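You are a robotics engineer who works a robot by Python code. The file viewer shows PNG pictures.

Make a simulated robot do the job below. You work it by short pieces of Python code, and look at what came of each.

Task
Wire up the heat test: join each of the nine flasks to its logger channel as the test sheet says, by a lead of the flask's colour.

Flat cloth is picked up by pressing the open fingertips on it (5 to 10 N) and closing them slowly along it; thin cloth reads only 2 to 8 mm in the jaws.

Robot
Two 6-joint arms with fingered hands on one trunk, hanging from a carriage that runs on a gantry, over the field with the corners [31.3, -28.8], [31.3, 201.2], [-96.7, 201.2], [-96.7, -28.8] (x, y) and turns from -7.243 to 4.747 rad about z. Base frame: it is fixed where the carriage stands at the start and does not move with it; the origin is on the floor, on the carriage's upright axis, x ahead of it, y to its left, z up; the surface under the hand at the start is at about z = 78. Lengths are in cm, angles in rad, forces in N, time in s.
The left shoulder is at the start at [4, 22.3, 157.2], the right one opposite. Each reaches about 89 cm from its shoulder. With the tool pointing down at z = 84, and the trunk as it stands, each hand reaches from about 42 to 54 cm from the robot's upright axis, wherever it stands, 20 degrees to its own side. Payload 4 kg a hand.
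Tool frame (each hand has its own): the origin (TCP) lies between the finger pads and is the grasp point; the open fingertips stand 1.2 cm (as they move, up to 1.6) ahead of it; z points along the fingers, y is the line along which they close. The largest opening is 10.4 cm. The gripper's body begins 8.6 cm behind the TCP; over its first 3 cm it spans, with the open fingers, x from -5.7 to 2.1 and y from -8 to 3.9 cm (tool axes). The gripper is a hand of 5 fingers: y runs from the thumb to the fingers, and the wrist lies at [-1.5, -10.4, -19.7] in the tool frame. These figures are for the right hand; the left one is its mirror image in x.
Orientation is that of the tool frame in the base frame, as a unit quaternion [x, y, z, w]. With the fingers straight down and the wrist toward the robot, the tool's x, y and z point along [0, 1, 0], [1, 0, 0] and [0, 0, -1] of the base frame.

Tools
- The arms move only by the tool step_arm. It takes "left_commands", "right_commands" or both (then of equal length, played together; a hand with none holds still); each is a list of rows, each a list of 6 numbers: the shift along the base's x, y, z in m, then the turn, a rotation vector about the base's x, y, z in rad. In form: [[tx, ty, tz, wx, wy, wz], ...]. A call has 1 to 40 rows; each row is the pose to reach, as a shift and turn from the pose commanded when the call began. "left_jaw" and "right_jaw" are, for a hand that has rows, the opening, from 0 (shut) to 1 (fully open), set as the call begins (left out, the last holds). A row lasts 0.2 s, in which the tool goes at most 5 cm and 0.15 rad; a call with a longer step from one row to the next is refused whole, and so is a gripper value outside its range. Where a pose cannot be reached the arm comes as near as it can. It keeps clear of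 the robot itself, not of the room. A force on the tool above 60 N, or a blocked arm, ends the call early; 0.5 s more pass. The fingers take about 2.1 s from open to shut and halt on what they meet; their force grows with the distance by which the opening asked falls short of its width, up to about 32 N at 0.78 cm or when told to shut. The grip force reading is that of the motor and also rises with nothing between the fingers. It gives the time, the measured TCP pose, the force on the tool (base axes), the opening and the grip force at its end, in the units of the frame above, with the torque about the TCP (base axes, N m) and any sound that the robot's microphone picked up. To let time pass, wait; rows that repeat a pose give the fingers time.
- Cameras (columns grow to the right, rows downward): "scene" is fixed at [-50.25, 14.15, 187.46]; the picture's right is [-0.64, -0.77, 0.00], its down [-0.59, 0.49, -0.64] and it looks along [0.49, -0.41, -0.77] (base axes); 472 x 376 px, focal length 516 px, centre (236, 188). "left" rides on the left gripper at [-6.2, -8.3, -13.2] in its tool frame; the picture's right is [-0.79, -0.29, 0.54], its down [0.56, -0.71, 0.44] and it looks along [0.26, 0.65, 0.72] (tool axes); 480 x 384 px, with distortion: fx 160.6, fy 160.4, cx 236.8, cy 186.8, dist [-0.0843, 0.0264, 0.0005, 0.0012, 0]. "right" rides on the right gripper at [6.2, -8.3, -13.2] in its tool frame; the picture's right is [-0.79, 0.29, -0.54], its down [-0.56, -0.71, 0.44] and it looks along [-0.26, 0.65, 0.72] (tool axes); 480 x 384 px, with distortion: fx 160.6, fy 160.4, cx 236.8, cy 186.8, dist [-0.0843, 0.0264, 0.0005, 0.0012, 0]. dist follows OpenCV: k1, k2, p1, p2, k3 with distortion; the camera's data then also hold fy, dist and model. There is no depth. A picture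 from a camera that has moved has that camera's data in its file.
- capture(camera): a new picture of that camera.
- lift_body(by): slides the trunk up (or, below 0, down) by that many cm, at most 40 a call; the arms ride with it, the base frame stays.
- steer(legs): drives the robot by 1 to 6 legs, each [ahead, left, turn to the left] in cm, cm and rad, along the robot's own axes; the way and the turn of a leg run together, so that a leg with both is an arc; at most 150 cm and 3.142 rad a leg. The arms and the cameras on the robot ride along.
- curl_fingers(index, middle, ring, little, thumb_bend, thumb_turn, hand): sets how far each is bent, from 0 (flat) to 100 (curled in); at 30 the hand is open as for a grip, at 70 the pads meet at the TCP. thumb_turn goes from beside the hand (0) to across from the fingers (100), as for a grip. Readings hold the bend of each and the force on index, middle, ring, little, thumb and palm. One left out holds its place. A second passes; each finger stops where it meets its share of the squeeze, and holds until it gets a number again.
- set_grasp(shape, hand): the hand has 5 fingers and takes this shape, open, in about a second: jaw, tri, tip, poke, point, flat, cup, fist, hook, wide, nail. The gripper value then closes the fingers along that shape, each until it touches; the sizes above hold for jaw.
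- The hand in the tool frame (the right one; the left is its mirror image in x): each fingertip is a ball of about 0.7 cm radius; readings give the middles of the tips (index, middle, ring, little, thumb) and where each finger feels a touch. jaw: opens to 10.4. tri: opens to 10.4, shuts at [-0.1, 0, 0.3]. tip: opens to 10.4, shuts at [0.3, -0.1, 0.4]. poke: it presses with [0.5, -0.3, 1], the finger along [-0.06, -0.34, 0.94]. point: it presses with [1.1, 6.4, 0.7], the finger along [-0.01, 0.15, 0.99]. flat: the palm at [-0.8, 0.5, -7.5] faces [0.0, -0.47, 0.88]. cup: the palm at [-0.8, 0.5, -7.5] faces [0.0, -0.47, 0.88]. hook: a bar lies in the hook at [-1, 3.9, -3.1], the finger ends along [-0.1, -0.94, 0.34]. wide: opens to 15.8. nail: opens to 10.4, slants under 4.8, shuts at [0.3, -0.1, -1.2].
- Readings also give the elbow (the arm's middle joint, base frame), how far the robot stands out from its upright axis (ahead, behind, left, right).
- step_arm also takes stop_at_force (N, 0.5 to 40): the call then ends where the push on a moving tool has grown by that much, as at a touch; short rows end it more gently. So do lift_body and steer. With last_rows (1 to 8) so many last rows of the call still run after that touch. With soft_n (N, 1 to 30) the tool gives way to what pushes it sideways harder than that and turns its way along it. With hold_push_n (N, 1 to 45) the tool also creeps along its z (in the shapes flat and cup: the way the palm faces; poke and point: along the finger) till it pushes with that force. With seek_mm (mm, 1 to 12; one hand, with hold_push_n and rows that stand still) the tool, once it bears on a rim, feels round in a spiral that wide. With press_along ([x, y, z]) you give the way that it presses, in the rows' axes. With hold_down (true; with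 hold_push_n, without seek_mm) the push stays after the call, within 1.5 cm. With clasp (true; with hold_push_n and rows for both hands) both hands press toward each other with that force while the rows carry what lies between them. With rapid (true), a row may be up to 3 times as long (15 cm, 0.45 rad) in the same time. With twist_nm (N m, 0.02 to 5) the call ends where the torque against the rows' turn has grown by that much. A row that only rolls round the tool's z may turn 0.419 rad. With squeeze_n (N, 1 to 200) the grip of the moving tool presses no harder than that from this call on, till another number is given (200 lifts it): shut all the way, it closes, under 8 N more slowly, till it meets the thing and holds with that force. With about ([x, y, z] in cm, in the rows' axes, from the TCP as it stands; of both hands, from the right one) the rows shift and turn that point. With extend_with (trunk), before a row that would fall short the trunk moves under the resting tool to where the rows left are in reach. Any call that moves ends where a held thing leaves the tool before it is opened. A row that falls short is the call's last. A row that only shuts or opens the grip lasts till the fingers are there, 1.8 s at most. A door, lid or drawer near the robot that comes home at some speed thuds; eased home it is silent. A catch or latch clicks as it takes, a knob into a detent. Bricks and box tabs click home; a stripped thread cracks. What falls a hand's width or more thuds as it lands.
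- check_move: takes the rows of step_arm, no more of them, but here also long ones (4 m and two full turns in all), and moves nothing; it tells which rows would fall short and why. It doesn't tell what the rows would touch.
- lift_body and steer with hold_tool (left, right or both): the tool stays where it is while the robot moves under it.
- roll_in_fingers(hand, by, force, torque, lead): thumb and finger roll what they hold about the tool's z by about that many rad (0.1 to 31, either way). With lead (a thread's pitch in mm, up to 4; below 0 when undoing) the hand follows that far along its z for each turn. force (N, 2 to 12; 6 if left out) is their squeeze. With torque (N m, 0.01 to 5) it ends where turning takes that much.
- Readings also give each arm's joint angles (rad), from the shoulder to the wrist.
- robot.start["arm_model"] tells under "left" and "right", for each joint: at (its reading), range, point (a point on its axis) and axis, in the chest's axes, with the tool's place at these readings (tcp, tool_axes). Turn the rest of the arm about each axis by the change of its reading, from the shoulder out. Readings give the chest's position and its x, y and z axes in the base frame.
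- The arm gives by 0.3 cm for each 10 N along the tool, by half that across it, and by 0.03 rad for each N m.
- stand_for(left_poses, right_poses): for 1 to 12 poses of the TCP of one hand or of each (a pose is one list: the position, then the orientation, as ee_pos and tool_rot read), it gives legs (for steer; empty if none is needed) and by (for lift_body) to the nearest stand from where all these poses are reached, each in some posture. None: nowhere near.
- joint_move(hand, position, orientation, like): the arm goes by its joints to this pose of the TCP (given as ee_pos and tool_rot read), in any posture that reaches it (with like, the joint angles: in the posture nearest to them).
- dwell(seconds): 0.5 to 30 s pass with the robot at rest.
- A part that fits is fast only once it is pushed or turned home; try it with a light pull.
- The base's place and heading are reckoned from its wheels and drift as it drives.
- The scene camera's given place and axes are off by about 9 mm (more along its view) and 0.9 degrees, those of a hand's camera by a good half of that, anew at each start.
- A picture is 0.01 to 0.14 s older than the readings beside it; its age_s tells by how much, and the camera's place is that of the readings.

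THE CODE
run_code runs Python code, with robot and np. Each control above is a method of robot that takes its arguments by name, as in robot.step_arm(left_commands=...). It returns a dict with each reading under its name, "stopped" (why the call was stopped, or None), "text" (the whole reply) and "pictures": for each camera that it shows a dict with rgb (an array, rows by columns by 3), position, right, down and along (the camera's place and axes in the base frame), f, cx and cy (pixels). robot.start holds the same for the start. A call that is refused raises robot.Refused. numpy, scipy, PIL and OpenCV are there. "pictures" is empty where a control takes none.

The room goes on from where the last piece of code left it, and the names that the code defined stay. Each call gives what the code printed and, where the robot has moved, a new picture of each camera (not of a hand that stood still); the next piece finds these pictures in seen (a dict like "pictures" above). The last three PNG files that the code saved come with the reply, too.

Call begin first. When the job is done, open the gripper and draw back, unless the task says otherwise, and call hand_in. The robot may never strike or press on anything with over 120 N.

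Request:
begin()

```text
The code runs in /workdir/runs/start0.
time_s: 0.0
left_ee_pos: [59.23, 42.51, 107.68]
left_tool_rot: [0.707, 0.707, -0.001, 0.0]
left_force: [0.3, 0.3, 0.0]
left_ft_torque: [0.03, 0.01, -0.01]
left_width: 10.38
left_finger_force: 0.1
left_shape: jaw
left_bend: [30.0, 30.0, 30.0, 30.0, 30.0, 98.0]
left_finger forces: [0.0, 0.0, 0.0, 0.0, 0.0, 0.0]
left_fingertips: [[-1.1, 5.76, 0.29], [0.96, 5.97, 0.39], [3.16, 5.84, 0.01], [5.52, 5.5, -1.75], [0.01, -5.87, 0.15]]
left_joint angles: [0.372, 0.339, 0.0, 1.271, 0.386, -1.016, -0.115]
left_elbow: [18.69, 33.48, 127.98]
right_ee_pos: [37.34, -49.29, 112.33]
right_tool_rot: [0.708, 0.706, 0.0, 0.0]
right_force: [-0.1, -0.3, -0.9]
right_ft_torque: [0.0, 0.01, 0.0]
right_width: 10.36
right_finger_force: 0.0
right_shape: jaw
right_bend: [30.0, 30.0, 30.0, 30.0, 30.0, 98.0]
right_finger forces: [0.0, 0.0, 0.0, 0.0, 0.0, 0.0]
right_fingertips: [[1.11, 5.79, 0.22], [-0.96, 5.91, 0.29], [-3.07, 5.91, 0.1], [-5.56, 5.42, -1.84], [-0.05, -5.85, 0.2]]
right_joint angles: [-0.726, 1.244, 0.0, 1.951, 0.417, -0.48, 0.864]
right_elbow: [-1.02, -54.89, 146.98]
trunk travel left (down, up): [-74.5, 5.5]
robot x, y, heading: [0.13, -0.16, -0.002]
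stands out: [66.8, 9.4, 48.7, 62.3]
chest position: [-0.03, 0.09, 157.14]
chest axes: [[1.0, 0.0, 0.0], [0.0, 1.0, 0.0], [0.0, 0.0, 1.0]]
at 0 s; pictures: scene, right, left
```

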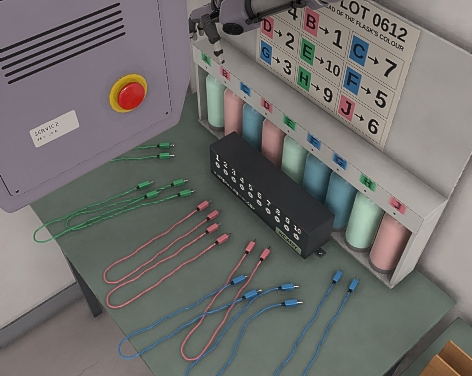

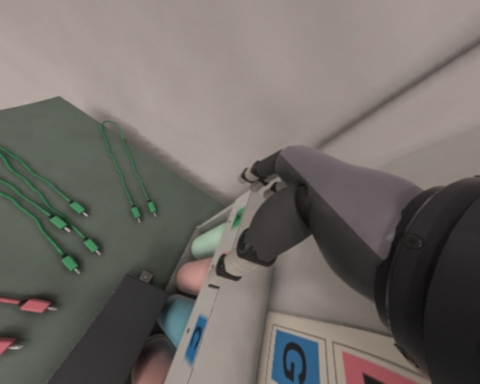

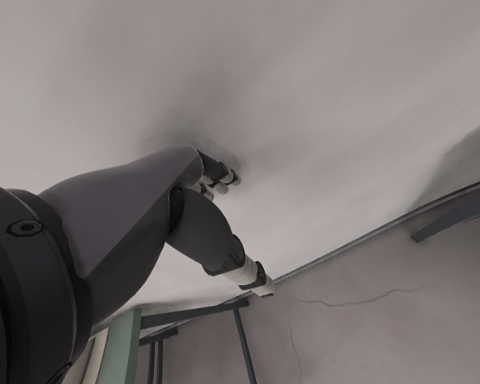

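```python
import os, json
from PIL import Image
print(os.getcwd())
s=robot.start
print(s.keys())
print(json.dumps(s['arm_model'],default=lambda o:np.array(o).tolist()))
for k,p in s['pictures'].items():
    print(k,{a:b for a,b in p.items() if a!='rgb'})
im=Image.fromarray(s['pictures']['scene']['rgb']); im.resize((im.width*3,im.height*3),Image.LANCZOS).save('scene0.png')
print([m for m in dir(robot) if not m.startswith('_')])
```

```text
/workdir/runs/start0
dict_keys(['stopped', 'text', 'time_s', 'left_ee_pos', 'left_tool_rot', 'left_force', 'left_ft_torque', 'left_width', 'left_finger_force', 'left_shape', 'left_bend', 'left_finger forces', 'left_fingertips', 'left_joint angles', 'left_elbow', 'right_ee_pos', 'right_tool_rot', 'right_force', 'right_ft_torque', 'right_width', 'right_finger_force', 'right_shape', 'right_bend', 'right_finger forces', 'right_fingertips', 'right_joint angles', 'right_elbow', 'trunk travel left (down, up)', 'robot x, y, heading', 'stands out', 'chest position', 'chest axes', 'pictures', 'arm_model'])
{"left": {"at": [0.37158, 0.33912, 0.0, 1.2706, 0.38624, -1.01543, -0.11589], "range": [[-1.15192, 2.96706], [-0.40143, 2.56563], [0.0, 0.0], [0.03491, 2.51327], [-2.86234, 2.86234], [-2.00713, 2.00713], [-3.00197, 3.00197]], "point": [[4.0, 15.24, 0.0], [4.0, 22.3, 0.0], [7.54, 25.73, -9.07], [18.61, 33.75, -29.14], [28.56, 35.68, -31.14], [48.8, 43.96, -29.75], [52.11, 43.96, -34.14]], "axis": [[0.0, -1.0, 0.0], [0.9317, 0.0, 0.3632], [0.0, 0.0, 0.0], [0.1208, -0.9431, -0.3099], [-0.9913, -0.0984, -0.087], [0.0925, -0.9933, 0.0696], [-0.6019, -0.0001, 0.7986]], "slides": [false, false, false, false, false, false, false], "tcp": [59.25, 42.46, -49.47], "tool_axes": [[-0.0001, 1.0, 0.0], [1.0, 0.0001, 0.0001], [0.0001, 0.0, -1.0]]}, "right": {"at":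 [-0.72641, 1.24425, 0.0, 1.95093, 0.41661, -0.48031, 0.86429], "range": [[-1.15192, 2.96706], [-0.40143, 2.56563], [0.0, 0.0], [0.03491, 2.51327], [-2.86234, 2.86234], [-2.00713, 2.00713], [-3.00197, 3.00197]], "point": [[4.0, -15.23, 0.0], [4.0, -22.3, 0.0], [1.8, -32.08, -2.47], [-1.07, -54.89, -10.26], [6.82, -54.08, -16.9], [26.86, -50.77, -25.12], [30.17, -50.77, -29.51]], "axis": [[0.0, -1.0, 0.0], [-0.7476, 0.0, 0.6642], [0.0, 0.0, 0.0], [0.6291, -0.3207, 0.7081], [0.7733, 0.3514, -0.5278], [0.6075, -0.6492, 0.4578], [0.6018, -0.0001, -0.7987]], "slides": [false, false, false, false, false, false, false], "tcp": [37.3, -49.27, -44.84], "tool_axes": [[0.0, 1.0, -0.0001], [1.0, 0.0, 0.0], [0.0, -0.0001, -1.0]]}}
scene {'position': array([-50.25,  14.15, 187.46]), 'right': array([-0.6398, -0.7685,  0.    ]), 'down': array([-0.589 ,  0.4904, -0.6423]), 'along': array([ 0.4936, -0.411 , -0.7664]), 'f': 516.5, 'cx': 236.0, 'cy': 188.0, 'age_s': 0.042}
right {'position': array([ 29.06, -43.14, 125.69]), 'right': array([ 0.2892, -0.7892,  0.5418]), 'down': array([-0.7059, -0.5582, -0.4361]), 'along': array([ 0.6466, -0.2563, -0.7185]), 'f': 160.6, 'cx': 236.8, 'cy': 186.8, 'fy': 160.4, 'dist': array([-0.0843,  0.0264,  0.0005,  0.0012,  0.    ]), 'model': 'radial', 'age_s': 0.041}
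left {'position': array([ 50.87,  36.27, 120.74]), 'right': array([-0.2889, -0.7871, -0.545 ]), 'down': array([-0.7049,  0.5601, -0.4352]), 'along': array([ 0.6478,  0.2585, -0.7166]), 'f': 160.6, 'cx': 236.8, 'cy': 186.8, 'fy': 160.4, 'dist': array([-0.0843,  0.0264,  0.0005,  0.0012,  0.    ]), 'model': 'radial', 'age_s': 0.043}
['Refused', 'start']
at 0 s; pictures: scene0.png
```

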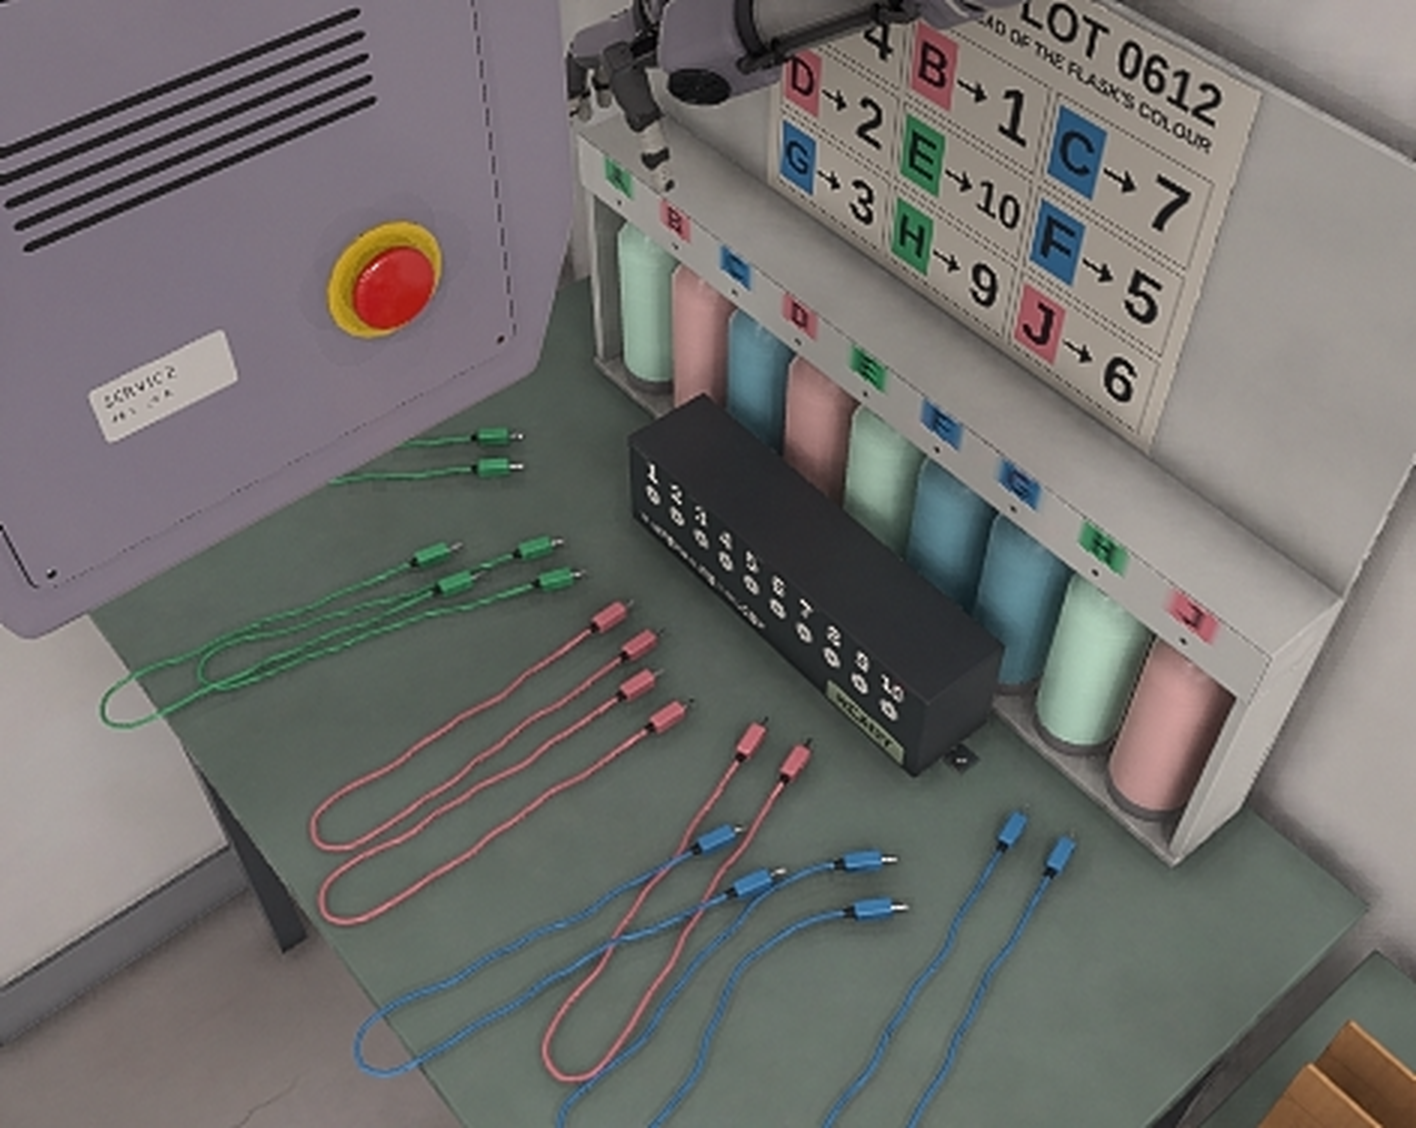

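```python
import cv2
from scipy.spatial.transform import Rotation as Rot
np.set_printoptions(precision=3,suppress=True,linewidth=160)
def ray(p,u,v):
    if 'dist' in p:
        K=np.array([[p['f'],0,p['cx']],[0,p['fy'],p['cy']],[0,0,1]])
        x,y=cv2.undistortPointsIter(np.array([[[u,v]]],float),K,np.array(p['dist']),None,None,(3,50,1e-9))[0,0]
    else:
        x,y=(u-p['cx'])/p['f'],(v-p['cy'])/p['f']
    d=np.array(p['right'])*x+np.array(p['down'])*y+np.array(p['along'])
    return np.array(p['position']),d/np.linalg.norm(d)
def onz(p,u,v,z):
    o,d=ray(p,u,v); return o+d*(z-o[2])/d[2]
def proj(p,P):
    P=np.atleast_2d(P)-p['position']
    x=P@p['right'];y=P@p['down'];z=P@p['along']
    x=x/z;y=y/z
    if 'dist' in p:
        k1,k2,p1,p2,k3=p['dist']; r2=x*x+y*y; k=1+k1*r2+k2*r2*r2
        x,y=x*k+2*p1*x*y+p2*(r2+2*x*x), y*k+p1*(r2+2*y*y)+2*p2*x*y
    return np.stack([x*p['f']+p['cx'],y*p.get('fy',p['f'])+p['cy']],1)
S0=s['pictures']['scene']
for n,(u,v) in dict(g1a=(495,437),g1b=(495,467),g2=(432,555),g3=(455,583),g4=(535,547),g5=(555,580),r1=(608,617),r2=(640,645),r3=(637,685),r4=(667,717),r5=(752,740),r6=(795,763),b1=(716,838),b2=(753,883),b3=(862,862),b4=(872,908),b5=(1013,828),b6=(1060,855),logFR=(917,775),logFL=(633,515),rackFR=(1177,865),rackFL=(597,362),tabC=(1367,905),tabE1=(1165,1128),tabF1=(95,615),tabF2=(460,1128)).items():
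    print(n,onz(S0,(u+.5)/3-.5,(v+.5)/3-.5,78.3))
```

```text
g1a [ 46.251 -38.701  78.3  ]
g1b [ 42.882 -36.368  78.3  ]
g2 [ 37.361 -25.487  78.3  ]
g3 [ 33.206 -25.252  78.3  ]
g4 [ 32.064 -33.372  78.3  ]
g5 [ 27.667 -32.457  78.3  ]
r1 [ 21.17  -33.569  78.3  ]
r2 [ 16.877 -33.833  78.3  ]
r3 [ 13.645 -30.966  78.3  ]
r4 [  9.392 -30.87   78.3  ]
r5 [  3.01  -34.896  78.3  ]
r6 [ -0.998 -36.152  78.3  ]
b1 [ -2.229 -26.566  78.3  ]
b2 [ -7.161 -26.22   78.3  ]
b3 [-11.283 -34.064  78.3  ]
b4 [-14.698 -31.899  78.3  ]
b5 [-16.819 -45.521  78.3  ]
b6 [-20.894 -46.586  78.3  ]
logFR [ -8.311 -43.113  78.3  ]
logFL [ 29.385 -42.815  78.3  ]
rackFR [-27.417 -53.026  78.3  ]
rackFL [ 48.471 -53.002  78.3  ]
tabC [-39.102 -61.613  78.3  ]
tabE1 [-40.281 -35.963  78.3  ]
tabF1 [50.727  1.578 78.3  ]
tabF2 [-8.497  2.214 78.3  ]
at 0 s; pictures: none, as the robot has not moved
```

```python
import time
def onplane(p,u,v,ax,val):
    o,d=ray(p,u,v); return o+d*(val-o[ax])/d[ax]
f3=lambda u,v:((u+.5)/3-.5,(v+.5)/3-.5)
for n,uv in dict(A=(619,204),B=(676,245),C=(735,292),D=(798,341),E=(866,394),F=(938,450),G=(1014,509),H=(1096,572),J=(1184,641),topR=(1272,660),topL=(577,133)).items():
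    print(n,onplane(S0,*f3(*uv),1,-53))
for n,uv in {1:(653,494),2:(677,516),3:(701,539),4:(726,561),5:(751,584),6:(777,607),7:(804,632),8:(831,657),9:(860,683),10:(889,709),'topR':(928,702),'topL':(629,440)}.items():
    print(n,onplane(S0,*f3(*uv),1,-43))
print('trunk',onplane(S0,*f3(535,372),0,-8),onplane(S0,*f3(35,638),0,-8))
print('rack top back',onz(S0,*f3(1340,597),107), 'log back',onz(S0,*f3(1003,648),87))
print('board top',onplane(S0,*f3(1415,160),1,-61))
```

```text
A [ 43.079 -53.    101.289]
B [ 34.903 -53.    101.645]
C [ 26.946 -53.    101.501]
D [ 18.938 -53.    101.48 ]
E [ 10.814 -53.    101.447]
F [  2.749 -53.    101.426]
G [ -5.218 -53.    101.416]
H [-13.234 -53.    101.466]
J [-21.279 -53.    101.393]
topR [-27.361 -53.    105.498]
topL [ 48.934 -53.    105.68 ]
1 [ 26.342 -43.     83.644]
2 [ 22.877 -43.     83.624]
3 [ 19.496 -43.     83.468]
4 [ 16.057 -43.     83.573]
5 [ 12.7   -43.     83.543]
6 [  9.301 -43.     83.632]
7 [  5.853 -43.     83.579]
8 [  2.49  -43.     83.527]
9 [ -1.018 -43.     83.579]
10 [ -4.432 -43.     83.631]
topR [ -8.119 -43.     88.679]
topL [ 29.608 -43.     88.068]
trunk [ -8.    -11.365 142.063] [ -8.     11.106 142.229]
rack top back [-27.454 -59.516 107.   ] log back [ -7.515 -52.406  87.   ]
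board top [-20.164 -61.    136.884]
at 0 s; pictures: none, as the robot has not moved
```

```python
AM=s['arm_model']
def rotm(a,t):
    a=np.asarray(a,float); K=np.array([[0,-a[2],a[1]],[a[2],0,-a[0]],[-a[1],a[0],0]])
    return np.eye(3)+np.sin(t)*K+(1-np.cos(t))*K@K
JI=[0,1,3,4,5,6]
MOD={}
for h in ('left','right'):
    m=AM[h]; ax=np.array(m['axis'],float)
    MOD[h]=dict(at=np.array(m['at'])[JI],rng=np.array(m['range'])[JI],pt=np.array(m['point'],float)[JI],ax=ax[JI]/np.linalg.norm(ax[JI],axis=1)[:,None],tcp=np.array(m['tcp'],float),R=np.array(m['tool_axes'],float).T)
def fk(h,q):
    m=MOD[h]; R=np.eye(3); t=np.zeros(3); P=[];A=[]
    for i in range(6):
        P.append(R@m['pt'][i]+t); A.append(R@m['ax'][i])
        Ri=rotm(m['ax'][i],q[i]-m['at'][i]); ti=m['pt'][i]-Ri@m['pt'][i]
        t=R@ti+t; R=R@Ri
    return R@m['tcp']+t,R@m['R'],np.array(P),np.array(A)
def ik(h,p,R,q0,it=60):
    m=MOD[h]; q=np.array(q0,float)
    for k in range(it):
        pp,RR,P,A=fk(h,q)
        e=np.r_[p-pp,20*Rot.from_matrix(R@RR.T).as_rotvec()]
        n=np.linalg.norm(e)
        if n<0.02: break
        J=np.vstack([np.cross(A,pp-P).T,20*A.T])
        dq=J.T@np.linalg.solve(J@J.T+0.5*np.eye(6),e)
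        mx=np.abs(dq).max()
        if mx>0.4: dq*=0.4/mx
        q=np.clip(q+dq,m['rng'][:,0],m['rng'][:,1])
    return q,n
def tochest(p,R,st):
    x,y,hd,z=st; Rz=rotm([0,0,1],hd)
    return Rz.T@(np.array(p,float)-[x,y,z]),Rz.T@R
def Rgrasp(h,yaw=-np.pi/2,tilt=0.4):
    # plug axis along heading yaw; pin on the index side; fingers lean forward by tilt
    f=np.array([np.cos(yaw),np.sin(yaw),0]); up=np.array([0,0,1.])
    z=f*np.sin(tilt)-up*np.cos(tilt); xi=f*np.cos(tilt)+up*np.sin(tilt)
    x=xi if h=='right' else -xi
    return np.stack([x,np.cross(z,x),z],1)
def margin(h,q):
    r=MOD[h]['rng']; return min(np.min(q-r[:,0]),np.min(r[:,1]-q))
targets=[(x,-50,101.4) for x in (43,27,11,-5,-21)]+[(x,-40,83.5) for x in (26,11,-4.4)]+[(46,-38,79),(33,-25,79),(13,-31,79),(-7,-26,79),(-21,-46,79)]
import itertools
t0=time.time()
res=[]
for h in ('left','right'):
  for hd in ((-0.4,-0.8,-1.2,-1.57) if h=='left' else (-1.57,-1.95,-2.35)):
    for x in ((-45,-35,-25,-15) if h=='left' else (20,31)):
      for y in (-15,-5,5):
        for z in (135,145):
            st=(x,y,hd,z); ok=[];mm=[]
            for T in targets:
                p,R=tochest(T,Rgrasp(h),st)
                q,n=ik(h,p,R,[0.3,0.4,1.3,0.3,-1.0,0.],30)
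                ok.append(n<0.1); mm.append(margin(h,q))
            res.append((sum(ok),h,st,''.join('1' if o else '0' for o in ok),round(min([m_ for m_,o in zip(mm,ok) if o] or [0]),2)))
res.sort(key=lambda r:-r[0])
for r in res[:25]: print(r)
print(time.time()-t0)
```

```text
(np.int64(11), 'left', (-45, -15, -1.57, 145), '1111011101111', np.float64(0.13))
(np.int64(11), 'left', (-45, -5, -1.57, 135), '1111011101111', np.float64(0.06))
(np.int64(11), 'left', (-45, 5, -1.57, 135), '0111111101111', np.float64(0.01))
(np.int64(11), 'left', (-35, -5, -1.57, 135), '1111011111110', np.float64(0.07))
(np.int64(11), 'left', (-35, -5, -1.57, 145), '1111011101111', np.float64(0.01))
(np.int64(10), 'left', (-45, -15, -1.2, 145), '0111011101111', np.float64(0.0))
(np.int64(10), 'left', (-45, -5, -1.57, 145), '0111011101111', np.float64(0.16))
(np.int64(10), 'left', (-35, 5, -1.57, 135), '1111011101110', np.float64(0.11))
(np.int64(10), 'left', (-35, 5, -1.57, 145), '0111011101111', np.float64(0.07))
(np.int64(10), 'left', (-25, -5, -1.57, 145), '1110011111110', np.float64(0.01))
(np.int64(9), 'left', (-45, -15, -1.2, 135), '1110011101110', np.float64(0.21))
(np.int64(9), 'left', (-35, -15, -1.2, 135), '1110011011110', np.float64(0.01))
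(np.int64(9), 'left', (-35, -15, -1.2, 145), '1110011101110', np.float64(0.06))
(np.int64(9), 'left', (-45, 5, -1.57, 145), '0111101100111', np.float64(0.07))
(np.int64(9), 'left', (-35, -15, -1.57, 145), '1111011100110', np.float64(0.04))
(np.int64(9), 'left', (-25, 5, -1.57, 145), '1110011101110', np.float64(0.02))
(np.int64(8), 'left', (-45, -5, -1.2, 135), '0110011101110', np.float64(0.15))
(np.int64(8), 'left', (-45, -5, -1.2, 145), '0111001100111', np.float64(0.0))
(np.int64(8), 'left', (-45, 5, -1.2, 135), '0011011101110', np.float64(0.03))
(np.int64(8), 'left', (-35, -5, -1.2, 145), '0110011101110', np.float64(0.04))
(np.int64(8), 'left', (-25, -15, -1.2, 145), '1100011011110', np.float64(0.03))
(np.int64(8), 'left', (-25, -5, -1.57, 135), '1110011011100', np.float64(0.29))
(np.int64(8), 'left', (-25, 5, -1.57, 135), '1110011011100', np.float64(0.35))
(np.int64(8), 'left', (-15, -5, -1.57, 145), '1110011011100', np.float64(0.01))
(np.int64(8), 'left', (-15, 5, -1.57, 135), '1110011011100', np.float64(0.06))
15.858498573303223
at 0 s; pictures: none, as the robot has not moved
```

```python
LAST={'r':s}
def upd(r):
    LAST['r']=r
    if r.get('stopped'): print('STOPPED:',r['stopped'])
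    return r
def pose(h,r=None):
    r=r or LAST['r']
    return np.array(r[h+'_ee_pos'],float),Rot.from_quat(r[h+'_tool_rot']).as_matrix()
def rows_to(p0,R0,p,R,step=4.0,astep=0.12,n=None):
    d=np.array(p,float)-p0; w=Rot.from_matrix(R@R0.T).as_rotvec()
    n=n or max(1,int(np.ceil(max(np.linalg.norm(d)/step,np.linalg.norm(w)/astep))))
    return [list(np.r_[d*k/n/100,w*k/n]) for k in range(1,n+1)]
def move(h,p=None,R=None,step=4.0,astep=0.12,jaw=None,hold=0,**kw):
    p0,R0=pose(h)
    p=p0 if p is None else p; R=R0 if R is None else R
    rows=rows_to(p0,R0,p,R,step,astep); rows+= [rows[-1]]*hold
    a={h+'_commands':rows}
    if jaw is not None: a[h+'_jaw']=jaw
    r=upd(robot.step_arm(**a,**kw))
    p1,R1=pose(h); e=np.linalg.norm(p1-p); ea=np.linalg.norm(Rot.from_matrix(R@R1.T).as_rotvec())
    if e>0.3 or ea>0.03: print('  off by',(p1-p).round(2),round(ea,3))
    return r
def stand(r=None):
    r=r or LAST['r']; c=r['chest position']; return (c[0],c[1],r['robot x, y, heading'][2],c[2])
def show(name,p,sc=2,box=None):
    im=Image.fromarray(p['rgb'])
    if box: im=im.crop(box)
    im.resize((int(im.width*sc),int(im.height*sc)),Image.BICUBIC).save(name+'.png')
r=move('right',[37,-27,117])
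r=move('left',[40,30,117])
print(r['text']); print(r['pictures'].keys())
```

```text
time_s: 3.7
left_ee_pos: [39.85, 30.04, 117.08]
left_tool_rot: [0.707, 0.707, 0.001, 0.0]
left_force: [0.1, 0.9, 0.3]
left_ft_torque: [-0.01, 0.02, 0.01]
left_width: 10.37
left_finger_force: 0.1
left_shape: jaw
left_bend: [30.0, 30.0, 30.0, 30.0, 30.0, 98.0]
left_finger forces: [0.0, 0.0, 0.1, 0.1, 0.0, 0.1]
left_fingertips: [[-1.1, 5.76, 0.29], [0.96, 5.97, 0.39], [3.16, 5.84, 0.01], [5.52, 5.5, -1.75], [0.01, -5.87, 0.15]]
left_joint angles: [-0.183, 0.19, 0.0, 2.292, 0.129, -1.454, 0.126]
left_elbow: [0.66, 28.86, 123.47]
right_ee_pos: [37.11, -26.93, 117.04]
right_tool_rot: [0.708, 0.706, 0.0, 0.0]
right_force: [-0.5, -0.4, 1.2]
right_ft_torque: [0.0, 0.02, 0.02]
right_width: 10.37
right_finger_force: 0.2
right_shape: jaw
right_bend: [30.0, 30.0, 30.0, 30.0, 30.0, 98.0]
right_finger forces: [0.1, 0.0, 0.0, 0.1, 0.1, 0.1]
right_fingertips: [[1.11, 5.79, 0.22], [-0.96, 5.91, 0.29], [-3.07, 5.91, 0.1], [-5.56, 5.42, -1.84], [-0.05, -5.85, 0.2]]
right_joint angles: [-0.239, -0.01, 0.0, 2.367, -0.007, -1.482, -0.007]
right_elbow: [-1.3, -22.09, 122.91]
left joints allow a turn about the tool's z of: [1.745, -0.698]
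trunk travel left (down, up): [-74.5, 5.5]
robot x, y, heading: [0.13, -0.16, -0.002]
stands out: [47.5, 9.4, 36.4, 33.2]
chest position: [-0.03, 0.09, 157.14]
chest axes: [[1.0, 0.0, 0.0], [0.0, 1.0, -0.0001], [0.0, 0.0001, 1.0]]
dict_keys([])
at 4 s; pictures: scene, right, left
```

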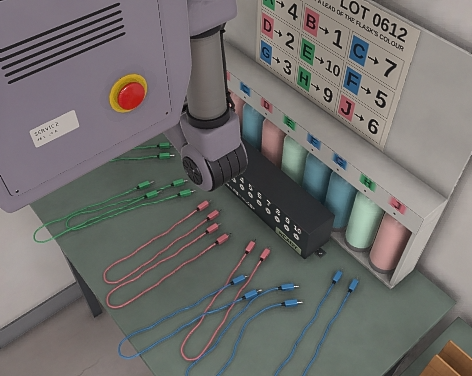

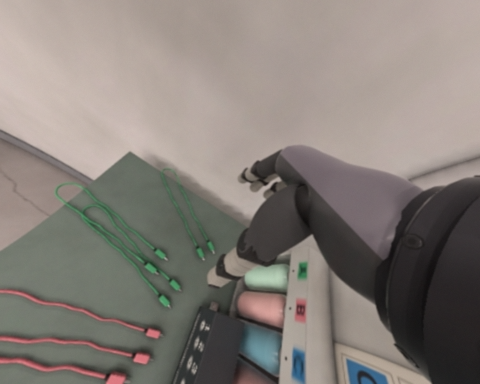

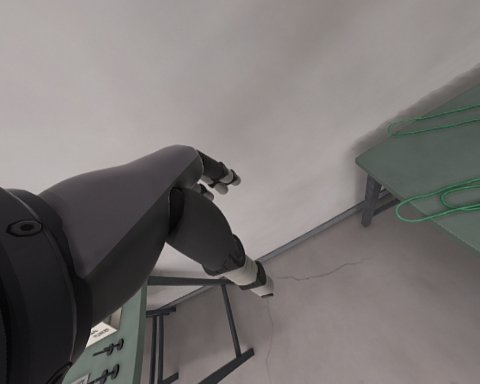

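```python
r=upd(robot.steer(legs=[[-15,20,0],[0,0,-1.569]]))
print(r['robot x, y, heading'],r['chest position'],r['stands out'],pose('left')[0],pose('right')[0])
for sh in ('tri','nail','tip'):
    r=upd(robot.set_grasp(shape=sh,hand='left'))
    print(sh,r['left_fingertips'],r['left_bend'],r['left_width'])
    for j in (0.3,0.12):
        r=upd(robot.step_arm(left_commands=[[0]*6],left_jaw=j))
        print('   ',j,r['left_fingertips'],r['left_bend'],r['left_width'])
    c=robot.capture(camera='left'); show('sh_'+sh,c['pictures']['left'])
```

```text
[-15.18, 19.81, -1.574] [-14.98, 19.85, 157.14] [47.5, 9.4, 36.4, 33.2] [ 14.86 -20.31 117.14] [-42.16 -17.04 116.98]
tri [[-1.1, 5.76, 0.29], [0.96, 5.97, 0.39], [2.53, -0.67, -4.91], [4.19, -0.99, -5.69], [0.01, -5.87, 0.15]] [30.0, 30.0, 91.0, 92.0, 30.0, 98.0] 10.38
    0.3 [[-0.7, 2.25, 0.4], [1.01, 2.17, 0.39], [2.6, -0.66, -5.49], [4.23, -0.99, -6.32], [0.07, -2.33, 0.26]] [58.0, 58.0, 95.0, 96.0, 58.0, 100.0] 3.1
    0.12 [[-0.67, 1.31, 0.43], [0.99, 1.34, 0.46], [2.6, -0.66, -5.49], [4.23, -0.99, -6.32], [0.03, -1.49, 0.23]] [65.0, 65.0, 95.0, 97.0, 64.0, 100.0] 1.32
nail [[-1.05, 5.73, 0.43], [1.09, -0.44, -4.54], [2.6, -0.66, -5.49], [4.19, -1.06, -6.06], [-0.03, -5.83, 0.21]] [31.0, 92.0, 95.0, 96.0, 33.0, 98.0] 10.28
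    0.3 [[-0.77, 2.13, -1.24], [0.99, -0.4, -4.71], [2.6, -0.66, -5.49], [4.27, -1.03, -6.23], [-0.06, -2.32, -1.32]] [71.0, 93.0, 95.0, 96.0, 50.0, 100.0] 3.09
    0.12 [[-0.67, 0.96, -1.34], [0.98, -0.37, -4.78], [2.51, -0.71, -5.59], [4.21, -0.95, -6.21], [-0.1, -1.27, -1.38]] [74.0, 93.0, 95.0, 96.0, 50.0, 100.0] 1.18
tip [[-1.08, 5.45, 0.36], [1.05, -0.36, -4.76], [2.55, -0.77, -5.51], [4.13, -0.96, -6.24], [-0.12, -5.73, 0.24]] [33.0, 93.0, 95.0, 96.0, 35.0, 98.0] 9.4
    0.3 [[-0.7, 2.08, 0.43], [1.05, -0.36, -4.76], [2.55, -0.77, -5.51], [4.18, -1.0, -6.15], [0.0, -2.49, 0.31]] [59.0, 93.0, 95.0, 96.0, 58.0, 100.0] 3.14
    0.12 [[-0.59, 0.55, 0.13], [0.97, -0.44, -4.77], [2.59, -0.64, -5.7], [4.19, -0.96, -6.29], [-0.06, -0.81, 0.06]] [71.0, 94.0, 96.0, 97.0, 64.0, 100.0] 1.38
at 22 s; pictures: scene, right, left, sh_tri.png, sh_nail.png, sh_tip.png
```

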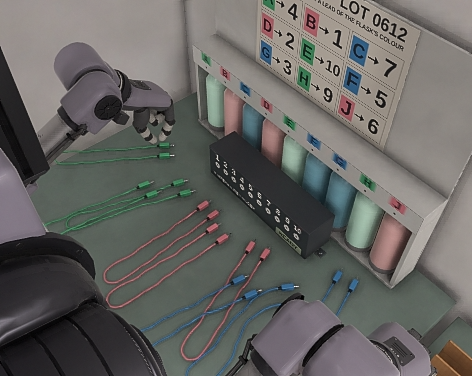

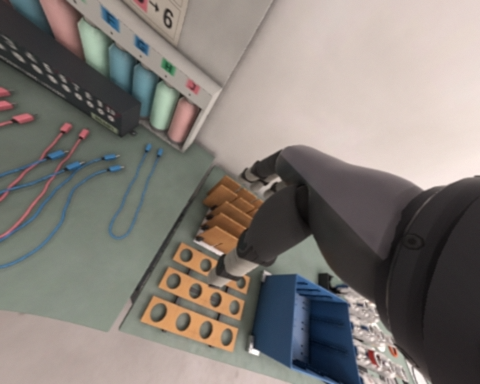

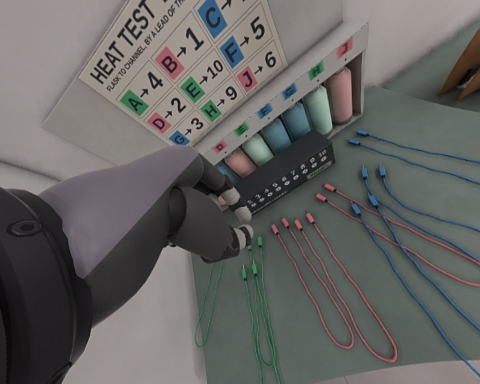

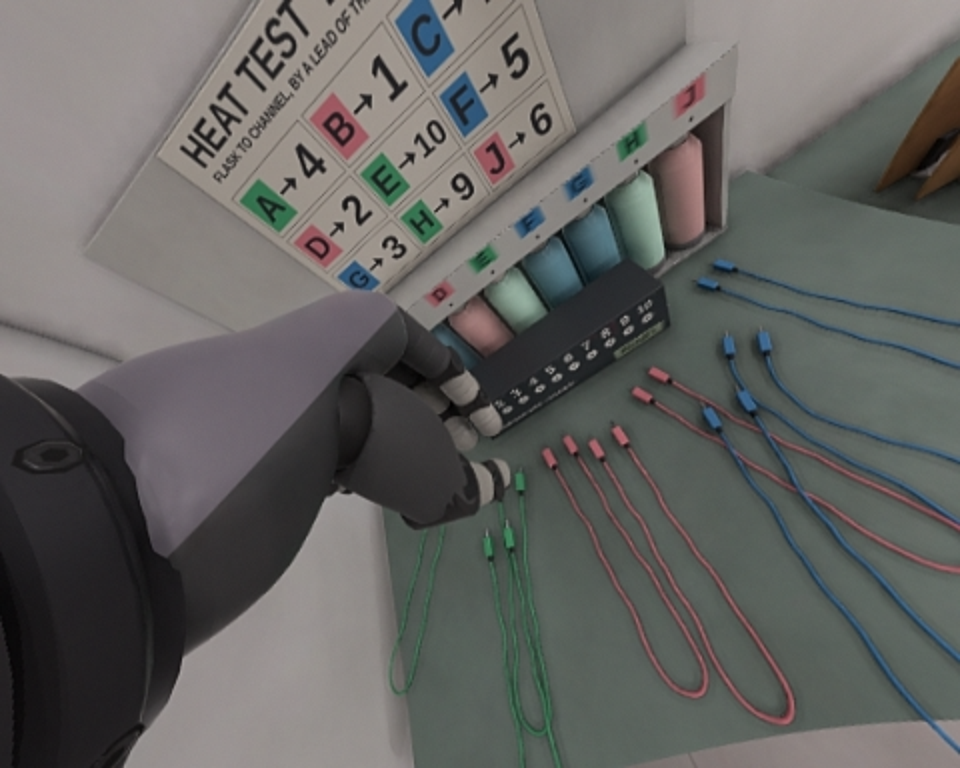

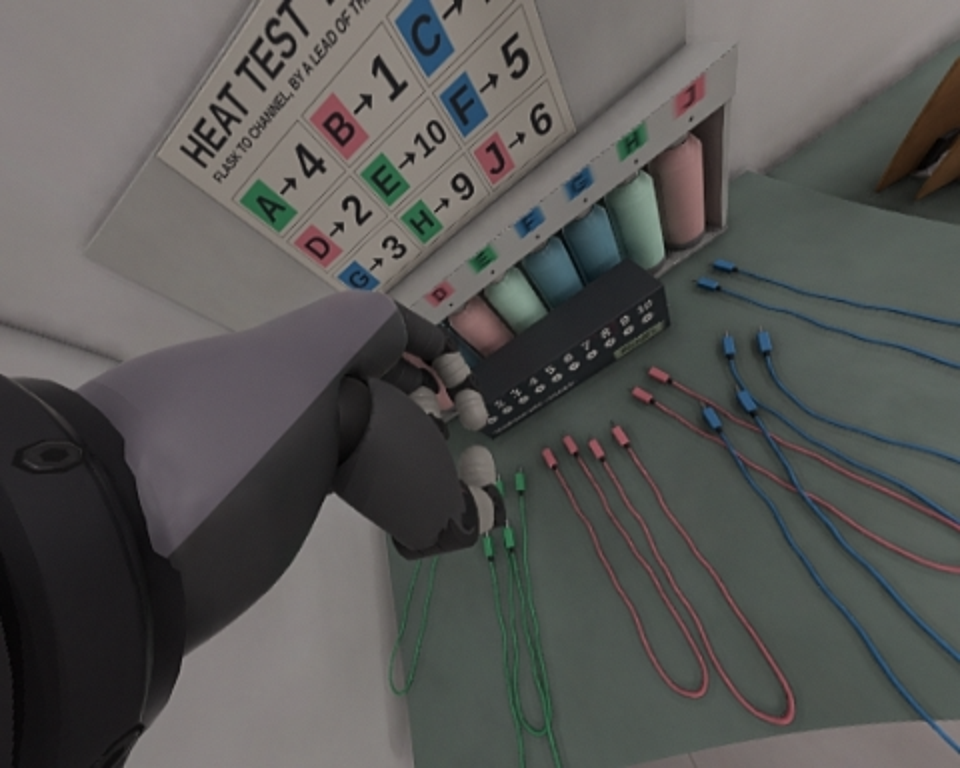

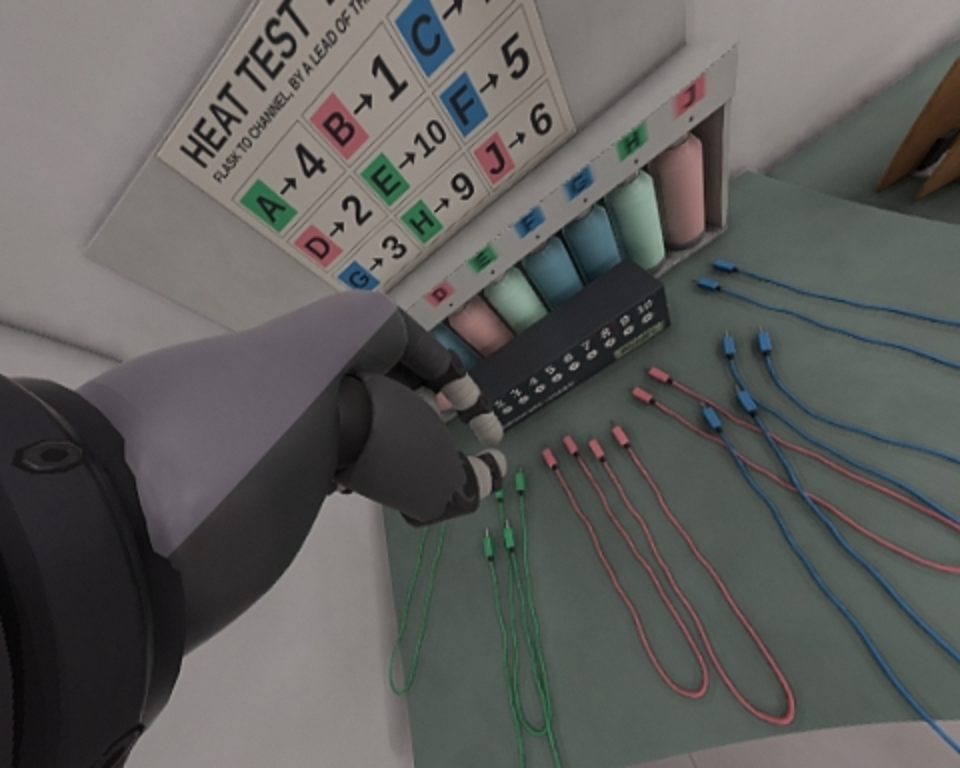

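```python
for hd in (-1.57,-1.0):
  for cz in (138,146):
    print('heading',hd,'chest',cz,' columns: TCP x - robot x from 10 to 80; groups z=79,83.5(dy same),101.4')
    for dy in (-15,-25,-35,-45,-55,-65):
        line=''
        for z in (79,101.4):
            for dx in range(10,81,5):
                p,R=tochest((dx,dy,z),Rgrasp('left',tilt=0.45),(0,0,hd,cz))
                q,n=ik('left',p,R,[0.3,0.4,1.3,0.3,-1.0,0.],30)
                line+= '.' if n>0.1 else str(int(min(9,10*min(margin('left',q),abs(q[4])))))
            line+='   '
        print('%4d'%dy,line)
p,R=tochest((45,-40,83.5),Rgrasp('left',tilt=0.45),(0,0,-1.57,140)); print(ik('left',p,R,[0.3,0.4,1.3,0.3,-1.0,0.],30))
```

```text
heading -1.57 chest 138  columns: TCP x - robot x from 10 to 80; groups z=79,83.5(dy same),101.4
 -15 ...02222220....   ...............   
 -25 ...013555555431   .....00........   
 -35 ...02346787653.   .....2222......   
 -45 ..01234567764..   ....02334567999   
 -55 .0112345663....   ...013445567883   
 -65 ...............   ..0123456786...   
heading -1.57 chest 146  columns: TCP x - robot x from 10 to 80; groups z=79,83.5(dy same),101.4
 -15 ..01222110.....   .....00........   
 -25 ..0123444432.0.   .....2221......   
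 -35 .00123456543...   ....02444554455   
 -45 .0122345653....   ....13466789987   
 -55 ...2232........   ...02345688984.   
 -65 ...............   .0012345675....   
heading -1.0 chest 138  columns: TCP x - robot x from 10 to 80; groups z=79,83.5(dy same),101.4
 -15 ....01234565543   .......11234689   
 -25 .....012345553.   .......02456788   
 -35 ......012344...   ........1245566   
 -45 ......0122.....   ........012344.   
 -55 ...............   ........012....   
 -65 ...............   ...............   
heading -1.0 chest 146  columns: TCP x - robot x from 10 to 80; groups z=79,83.5(dy same),101.4
 -15 ..01123433321..   ......033456888   
 -25 ...001233331...   .......12456778   
 -35 ....011232.....   .......01244563   
 -45 ...............   .......012334..   
 -55 ...............   .......011.....   
 -65 ...............   ...............   
(array([-0.215,  0.205,  1.551, -0.565, -1.038,  2.024]), np.float64(6.998706972334104e-05))
at 22 s; pictures: none, as the robot has not moved
```

```python
def toworld(p,R,st):
    x,y,hd,z=st; Rz=rotm([0,0,1],hd)
    return Rz@p+[x,y,z],Rz@R
def qnow(h): return np.array(LAST['r'][h+'_joint angles'])[JI]
def q7(q): return [float(v) for v in (q[0],q[1],0,q[2],q[3],q[4],q[5])]
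q=[0.1,0.1,2.4,0,-1.8,0]
p,R,P,A=fk('right',q); print(p,R,P)
pw,Rw=toworld(p,R,stand())
r=move('right',pw,Rw)
print(qnow('right'),r['stands out'],r['right_elbow'])
r=upd(robot.set_grasp(shape='tri',hand='left'))
r=move('left',[32,-22,112],Rgrasp('left',tilt=0.45),jaw=0.3)
print(qnow('left'),pose('left')[0],stand())
```

```text
[ 42.791 -30.422 -29.489] [[ 0.01   0.999  0.054]
 [ 0.995 -0.005 -0.1  ]
 [-0.099  0.054 -0.994]] [[  4.    -15.23    0.   ]
 [  4.    -22.3     0.   ]
 [ 10.428 -25.735 -33.763]
 [ 18.777 -25.213 -27.679]
 [ 31.293 -29.898 -10.315]
 [ 34.834 -30.352 -14.496]]
[ 0.099  0.091  2.402 -0.003 -1.799 -0.012] [50.1, 9.4, 36.3, 36.3] [-40.17, 9.59, 123.31]
[-0.195  0.354  1.88  -0.361 -1.36   1.883] [ 32.12 -22.13 111.94] (-14.97, 19.85, -1.574, 157.14)
at 28 s; pictures: scene, right, left
```

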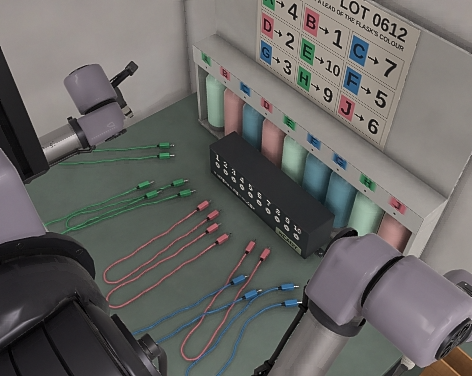

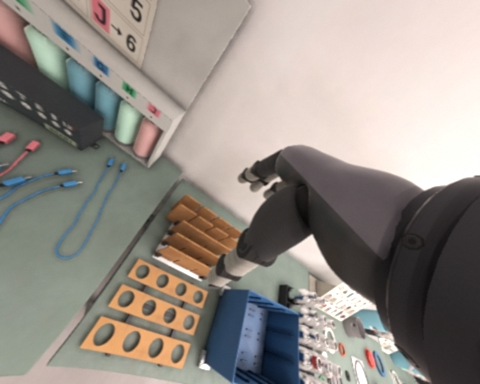

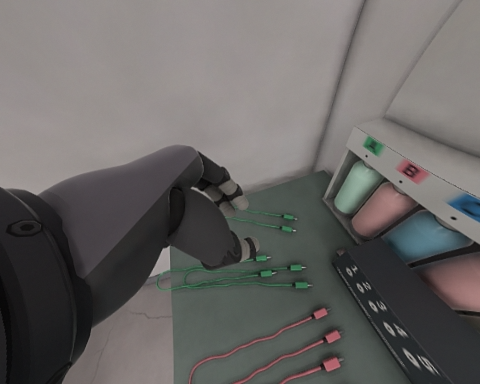

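```python
r=upd(robot.steer(legs=[[17,-20,0]]))
r=move('left',[12,-32,112])
r=upd(robot.lift_body(by=-15))
print(stand(),pose('left')[0],pose('right')[0],r['right_elbow'],r['left_elbow'])
CAL=[]
def cap(cam='left'):
    c=robot.capture(camera=cam)
    p=dict(c['pictures'][cam])
    if cam!='scene':
        p['tp'],p['tR']=pose(cam,c if cam+'_ee_pos' in c else LAST['r']); p['tips']=np.array((c if cam+'_ee_pos' in c else LAST['r'])[cam+'_fingertips'])
    return p
c=robot.capture(camera='left'); print(c.keys(), c['text'])
p=cap(); CAL.append(p); show('c0',p,2.5)
```

```text
(-35.2, 2.78, -1.578, 142.23) [ 11.87 -31.97  97.03] [-65.61 -39.91 112.68] [-60.73, -7.41, 108.13] [2.28, 9.09, 113.23]
dict_keys(['stopped', 'text', 'taken', 'pictures']) taken
at 33 s; pictures: scene, right, left, c0.png
```

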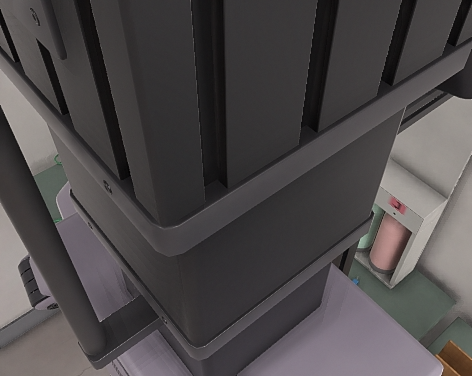

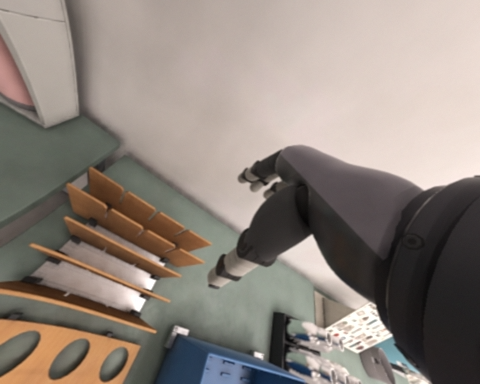

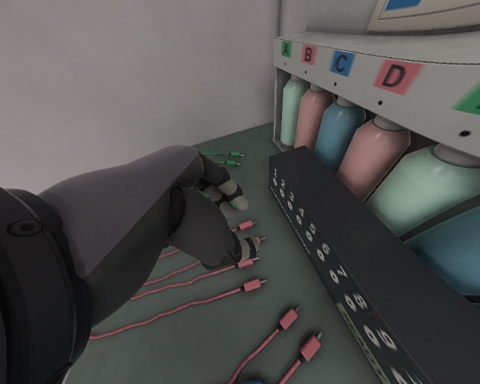

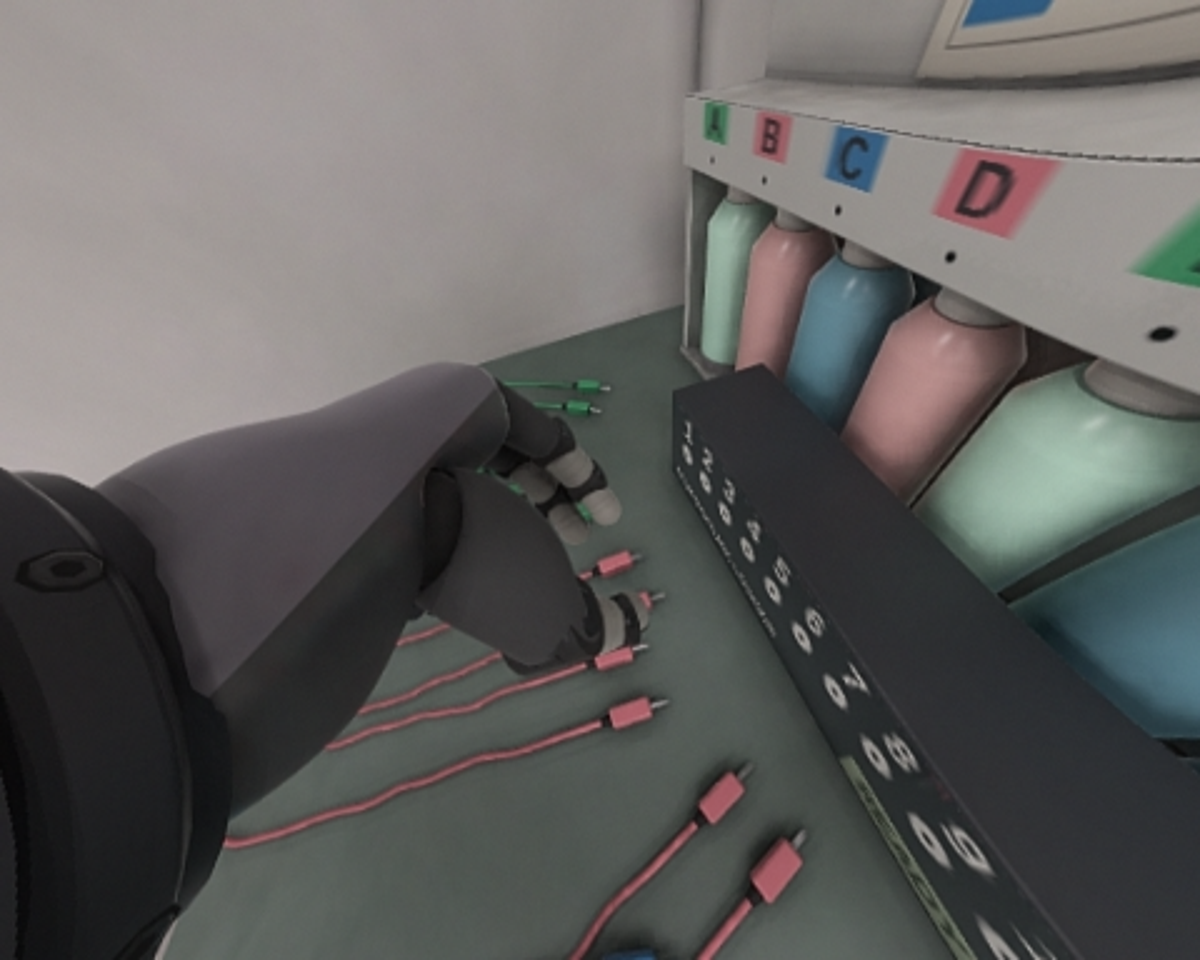

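```python
def reach(p,R,st=None,h='left',q0=None):
    pc,Rc=tochest(p,R,st or stand())
    q,n=ik(h,pc,Rc,qnow(h) if q0 is None else q0,50)
    return n<0.1,round(min(margin(h,q),abs(q[4])),2),q
BOX=[((-45,-65,0),(62,3,78)),((-9,-52,78),(30.5,-42.5,89)),((-28,-62,78),(50,-52.5,106.5)),((-28,-70,78),(50,-59.5,140)),((66,-100,0),(100,100,300))]
def boxd(P,b):
    lo,hi=np.array(b[0]),np.array(b[1]); return np.linalg.norm(np.maximum(np.maximum(lo-P,P-hi),0))
SPH=[((-6.2,-8.3,-13.2),2.5),((1.5,-10.4,-19.7),6),((1.5,-3,-11),4.5),((4,0,-6),2.5),((0,4,-5),2.5),((0,-4,-4),2),((0,0,0),1.5)]
def clear(p,R):
    return round(min(boxd(np.array(p)+R@np.array(c),b)-r_ for c,r_ in SPH for b in BOX),1)
cands=[((12,-32,90),-1.57,0.45,0),((25,-35,88),-1.57,0.7,0),((22,-30,88),-1.4,0.2,0),((28,-40,100),-1.57,0.6,0),((12,-42,102),-1.57,0.45,0),((5,-38,96),-1.8,0.8,0),((10,-32,92),-2.1,0.45,0),((22,-32,92),-2.1,0.3,0.3),((25,-34,98),-2.6,0.3,0),((10,-32,90),-2.6,0.0,0),((5,-34,95),-3.1,0,0),((20,-32,92),-3.1,0,0.3),((5,-36,100),-3.1,0.4,0.4),((-5,-34,96),-3.4,0,0.2),((0,-32,92),-2.7,-0.3,0.2)]
PO=[]
for p,yaw,t,rl in cands:
    R=Rgrasp('left',yaw,t)@rotm([1,0,0],-rl)
    ok,m,q=reach(p,R); print(p,ok,m,clear(p,R),q)
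    if ok and m>0.08 and clear(p,R)>3: PO.append((p,R))
for p,R in PO:
    move('left',p,R,hold=1); CAL.append(cap())
def sheet(name,ps,cols=3,sc=1):
    W,H=int(480*sc),int(384*sc); im=Image.new('RGB',(W*cols,H*((len(ps)+cols-1)//cols)))
    for i,p in enumerate(ps): im.paste(Image.fromarray(p['rgb'] if isinstance(p,dict) else p).resize((W,H),Image.BICUBIC),(W*(i%cols),H*(i//cols)))
    im.save(name+'.png')
sheet('cal',CAL,4)
```

```text
(12, -32, 90) True 0.7 9.0 [-0.418  0.348  1.814 -0.446 -1.137  2.064]
(25, -35, 88) True 0.44 6.0 [-0.391  0.614  1.385 -0.503 -0.622  2.56 ]
(22, -30, 88) True 0.67 8.5 [-0.291  0.559  1.616 -0.141 -1.339  2.013]
(28, -40, 100) True 0.7 9.8 [-0.375  0.922  1.689 -0.009 -0.972  2.301]
(12, -42, 102) True 0.51 9.0 [-0.08   0.382  1.93  -0.31  -1.501  1.799]
(5, -38, 96) True 0.61 6.8 [-0.452  0.269  1.9   -0.597 -0.771  2.135]
(10, -32, 92) True 0.54 9.4 [-0.608  0.585  1.925 -0.22  -0.781  1.798]
(22, -32, 92) True 0.58 9.4 [-0.574  0.704  1.657 -0.547 -0.766  2.079]
(25, -34, 98) False 0.06 10.9 [-0.865  1.382  1.405 -0.594  0.06   2.585]
(10, -32, 90) True 0.6 6.8 [-0.462  0.533  1.913 -0.028 -0.959  0.923]
(5, -34, 95) True 0.41 8.9 [-0.48   0.679  2.1    0.315 -0.927  0.471]
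(20, -32, 92) False 0.02 9.4 [-0.707  0.934  1.596  0.092 -0.024  0.876]
(5, -36, 100) False 0.02 11.3 [-0.699  0.909  1.826 -0.598 -0.025  1.853]
(-5, -34, 96) True 0.29 9.5 [-0.503  0.399  2.219  0.363 -0.828 -0.018]
(0, -32, 92) True 0.36 8.6 [-0.426 -0.044  1.943 -0.727 -0.888  0.566]
  off by [ 0.19 -0.21 -0.15] 0.012
  off by [-0.04  0.3   0.05] 0.006
at 51 s; pictures: scene, left, cal.png
```

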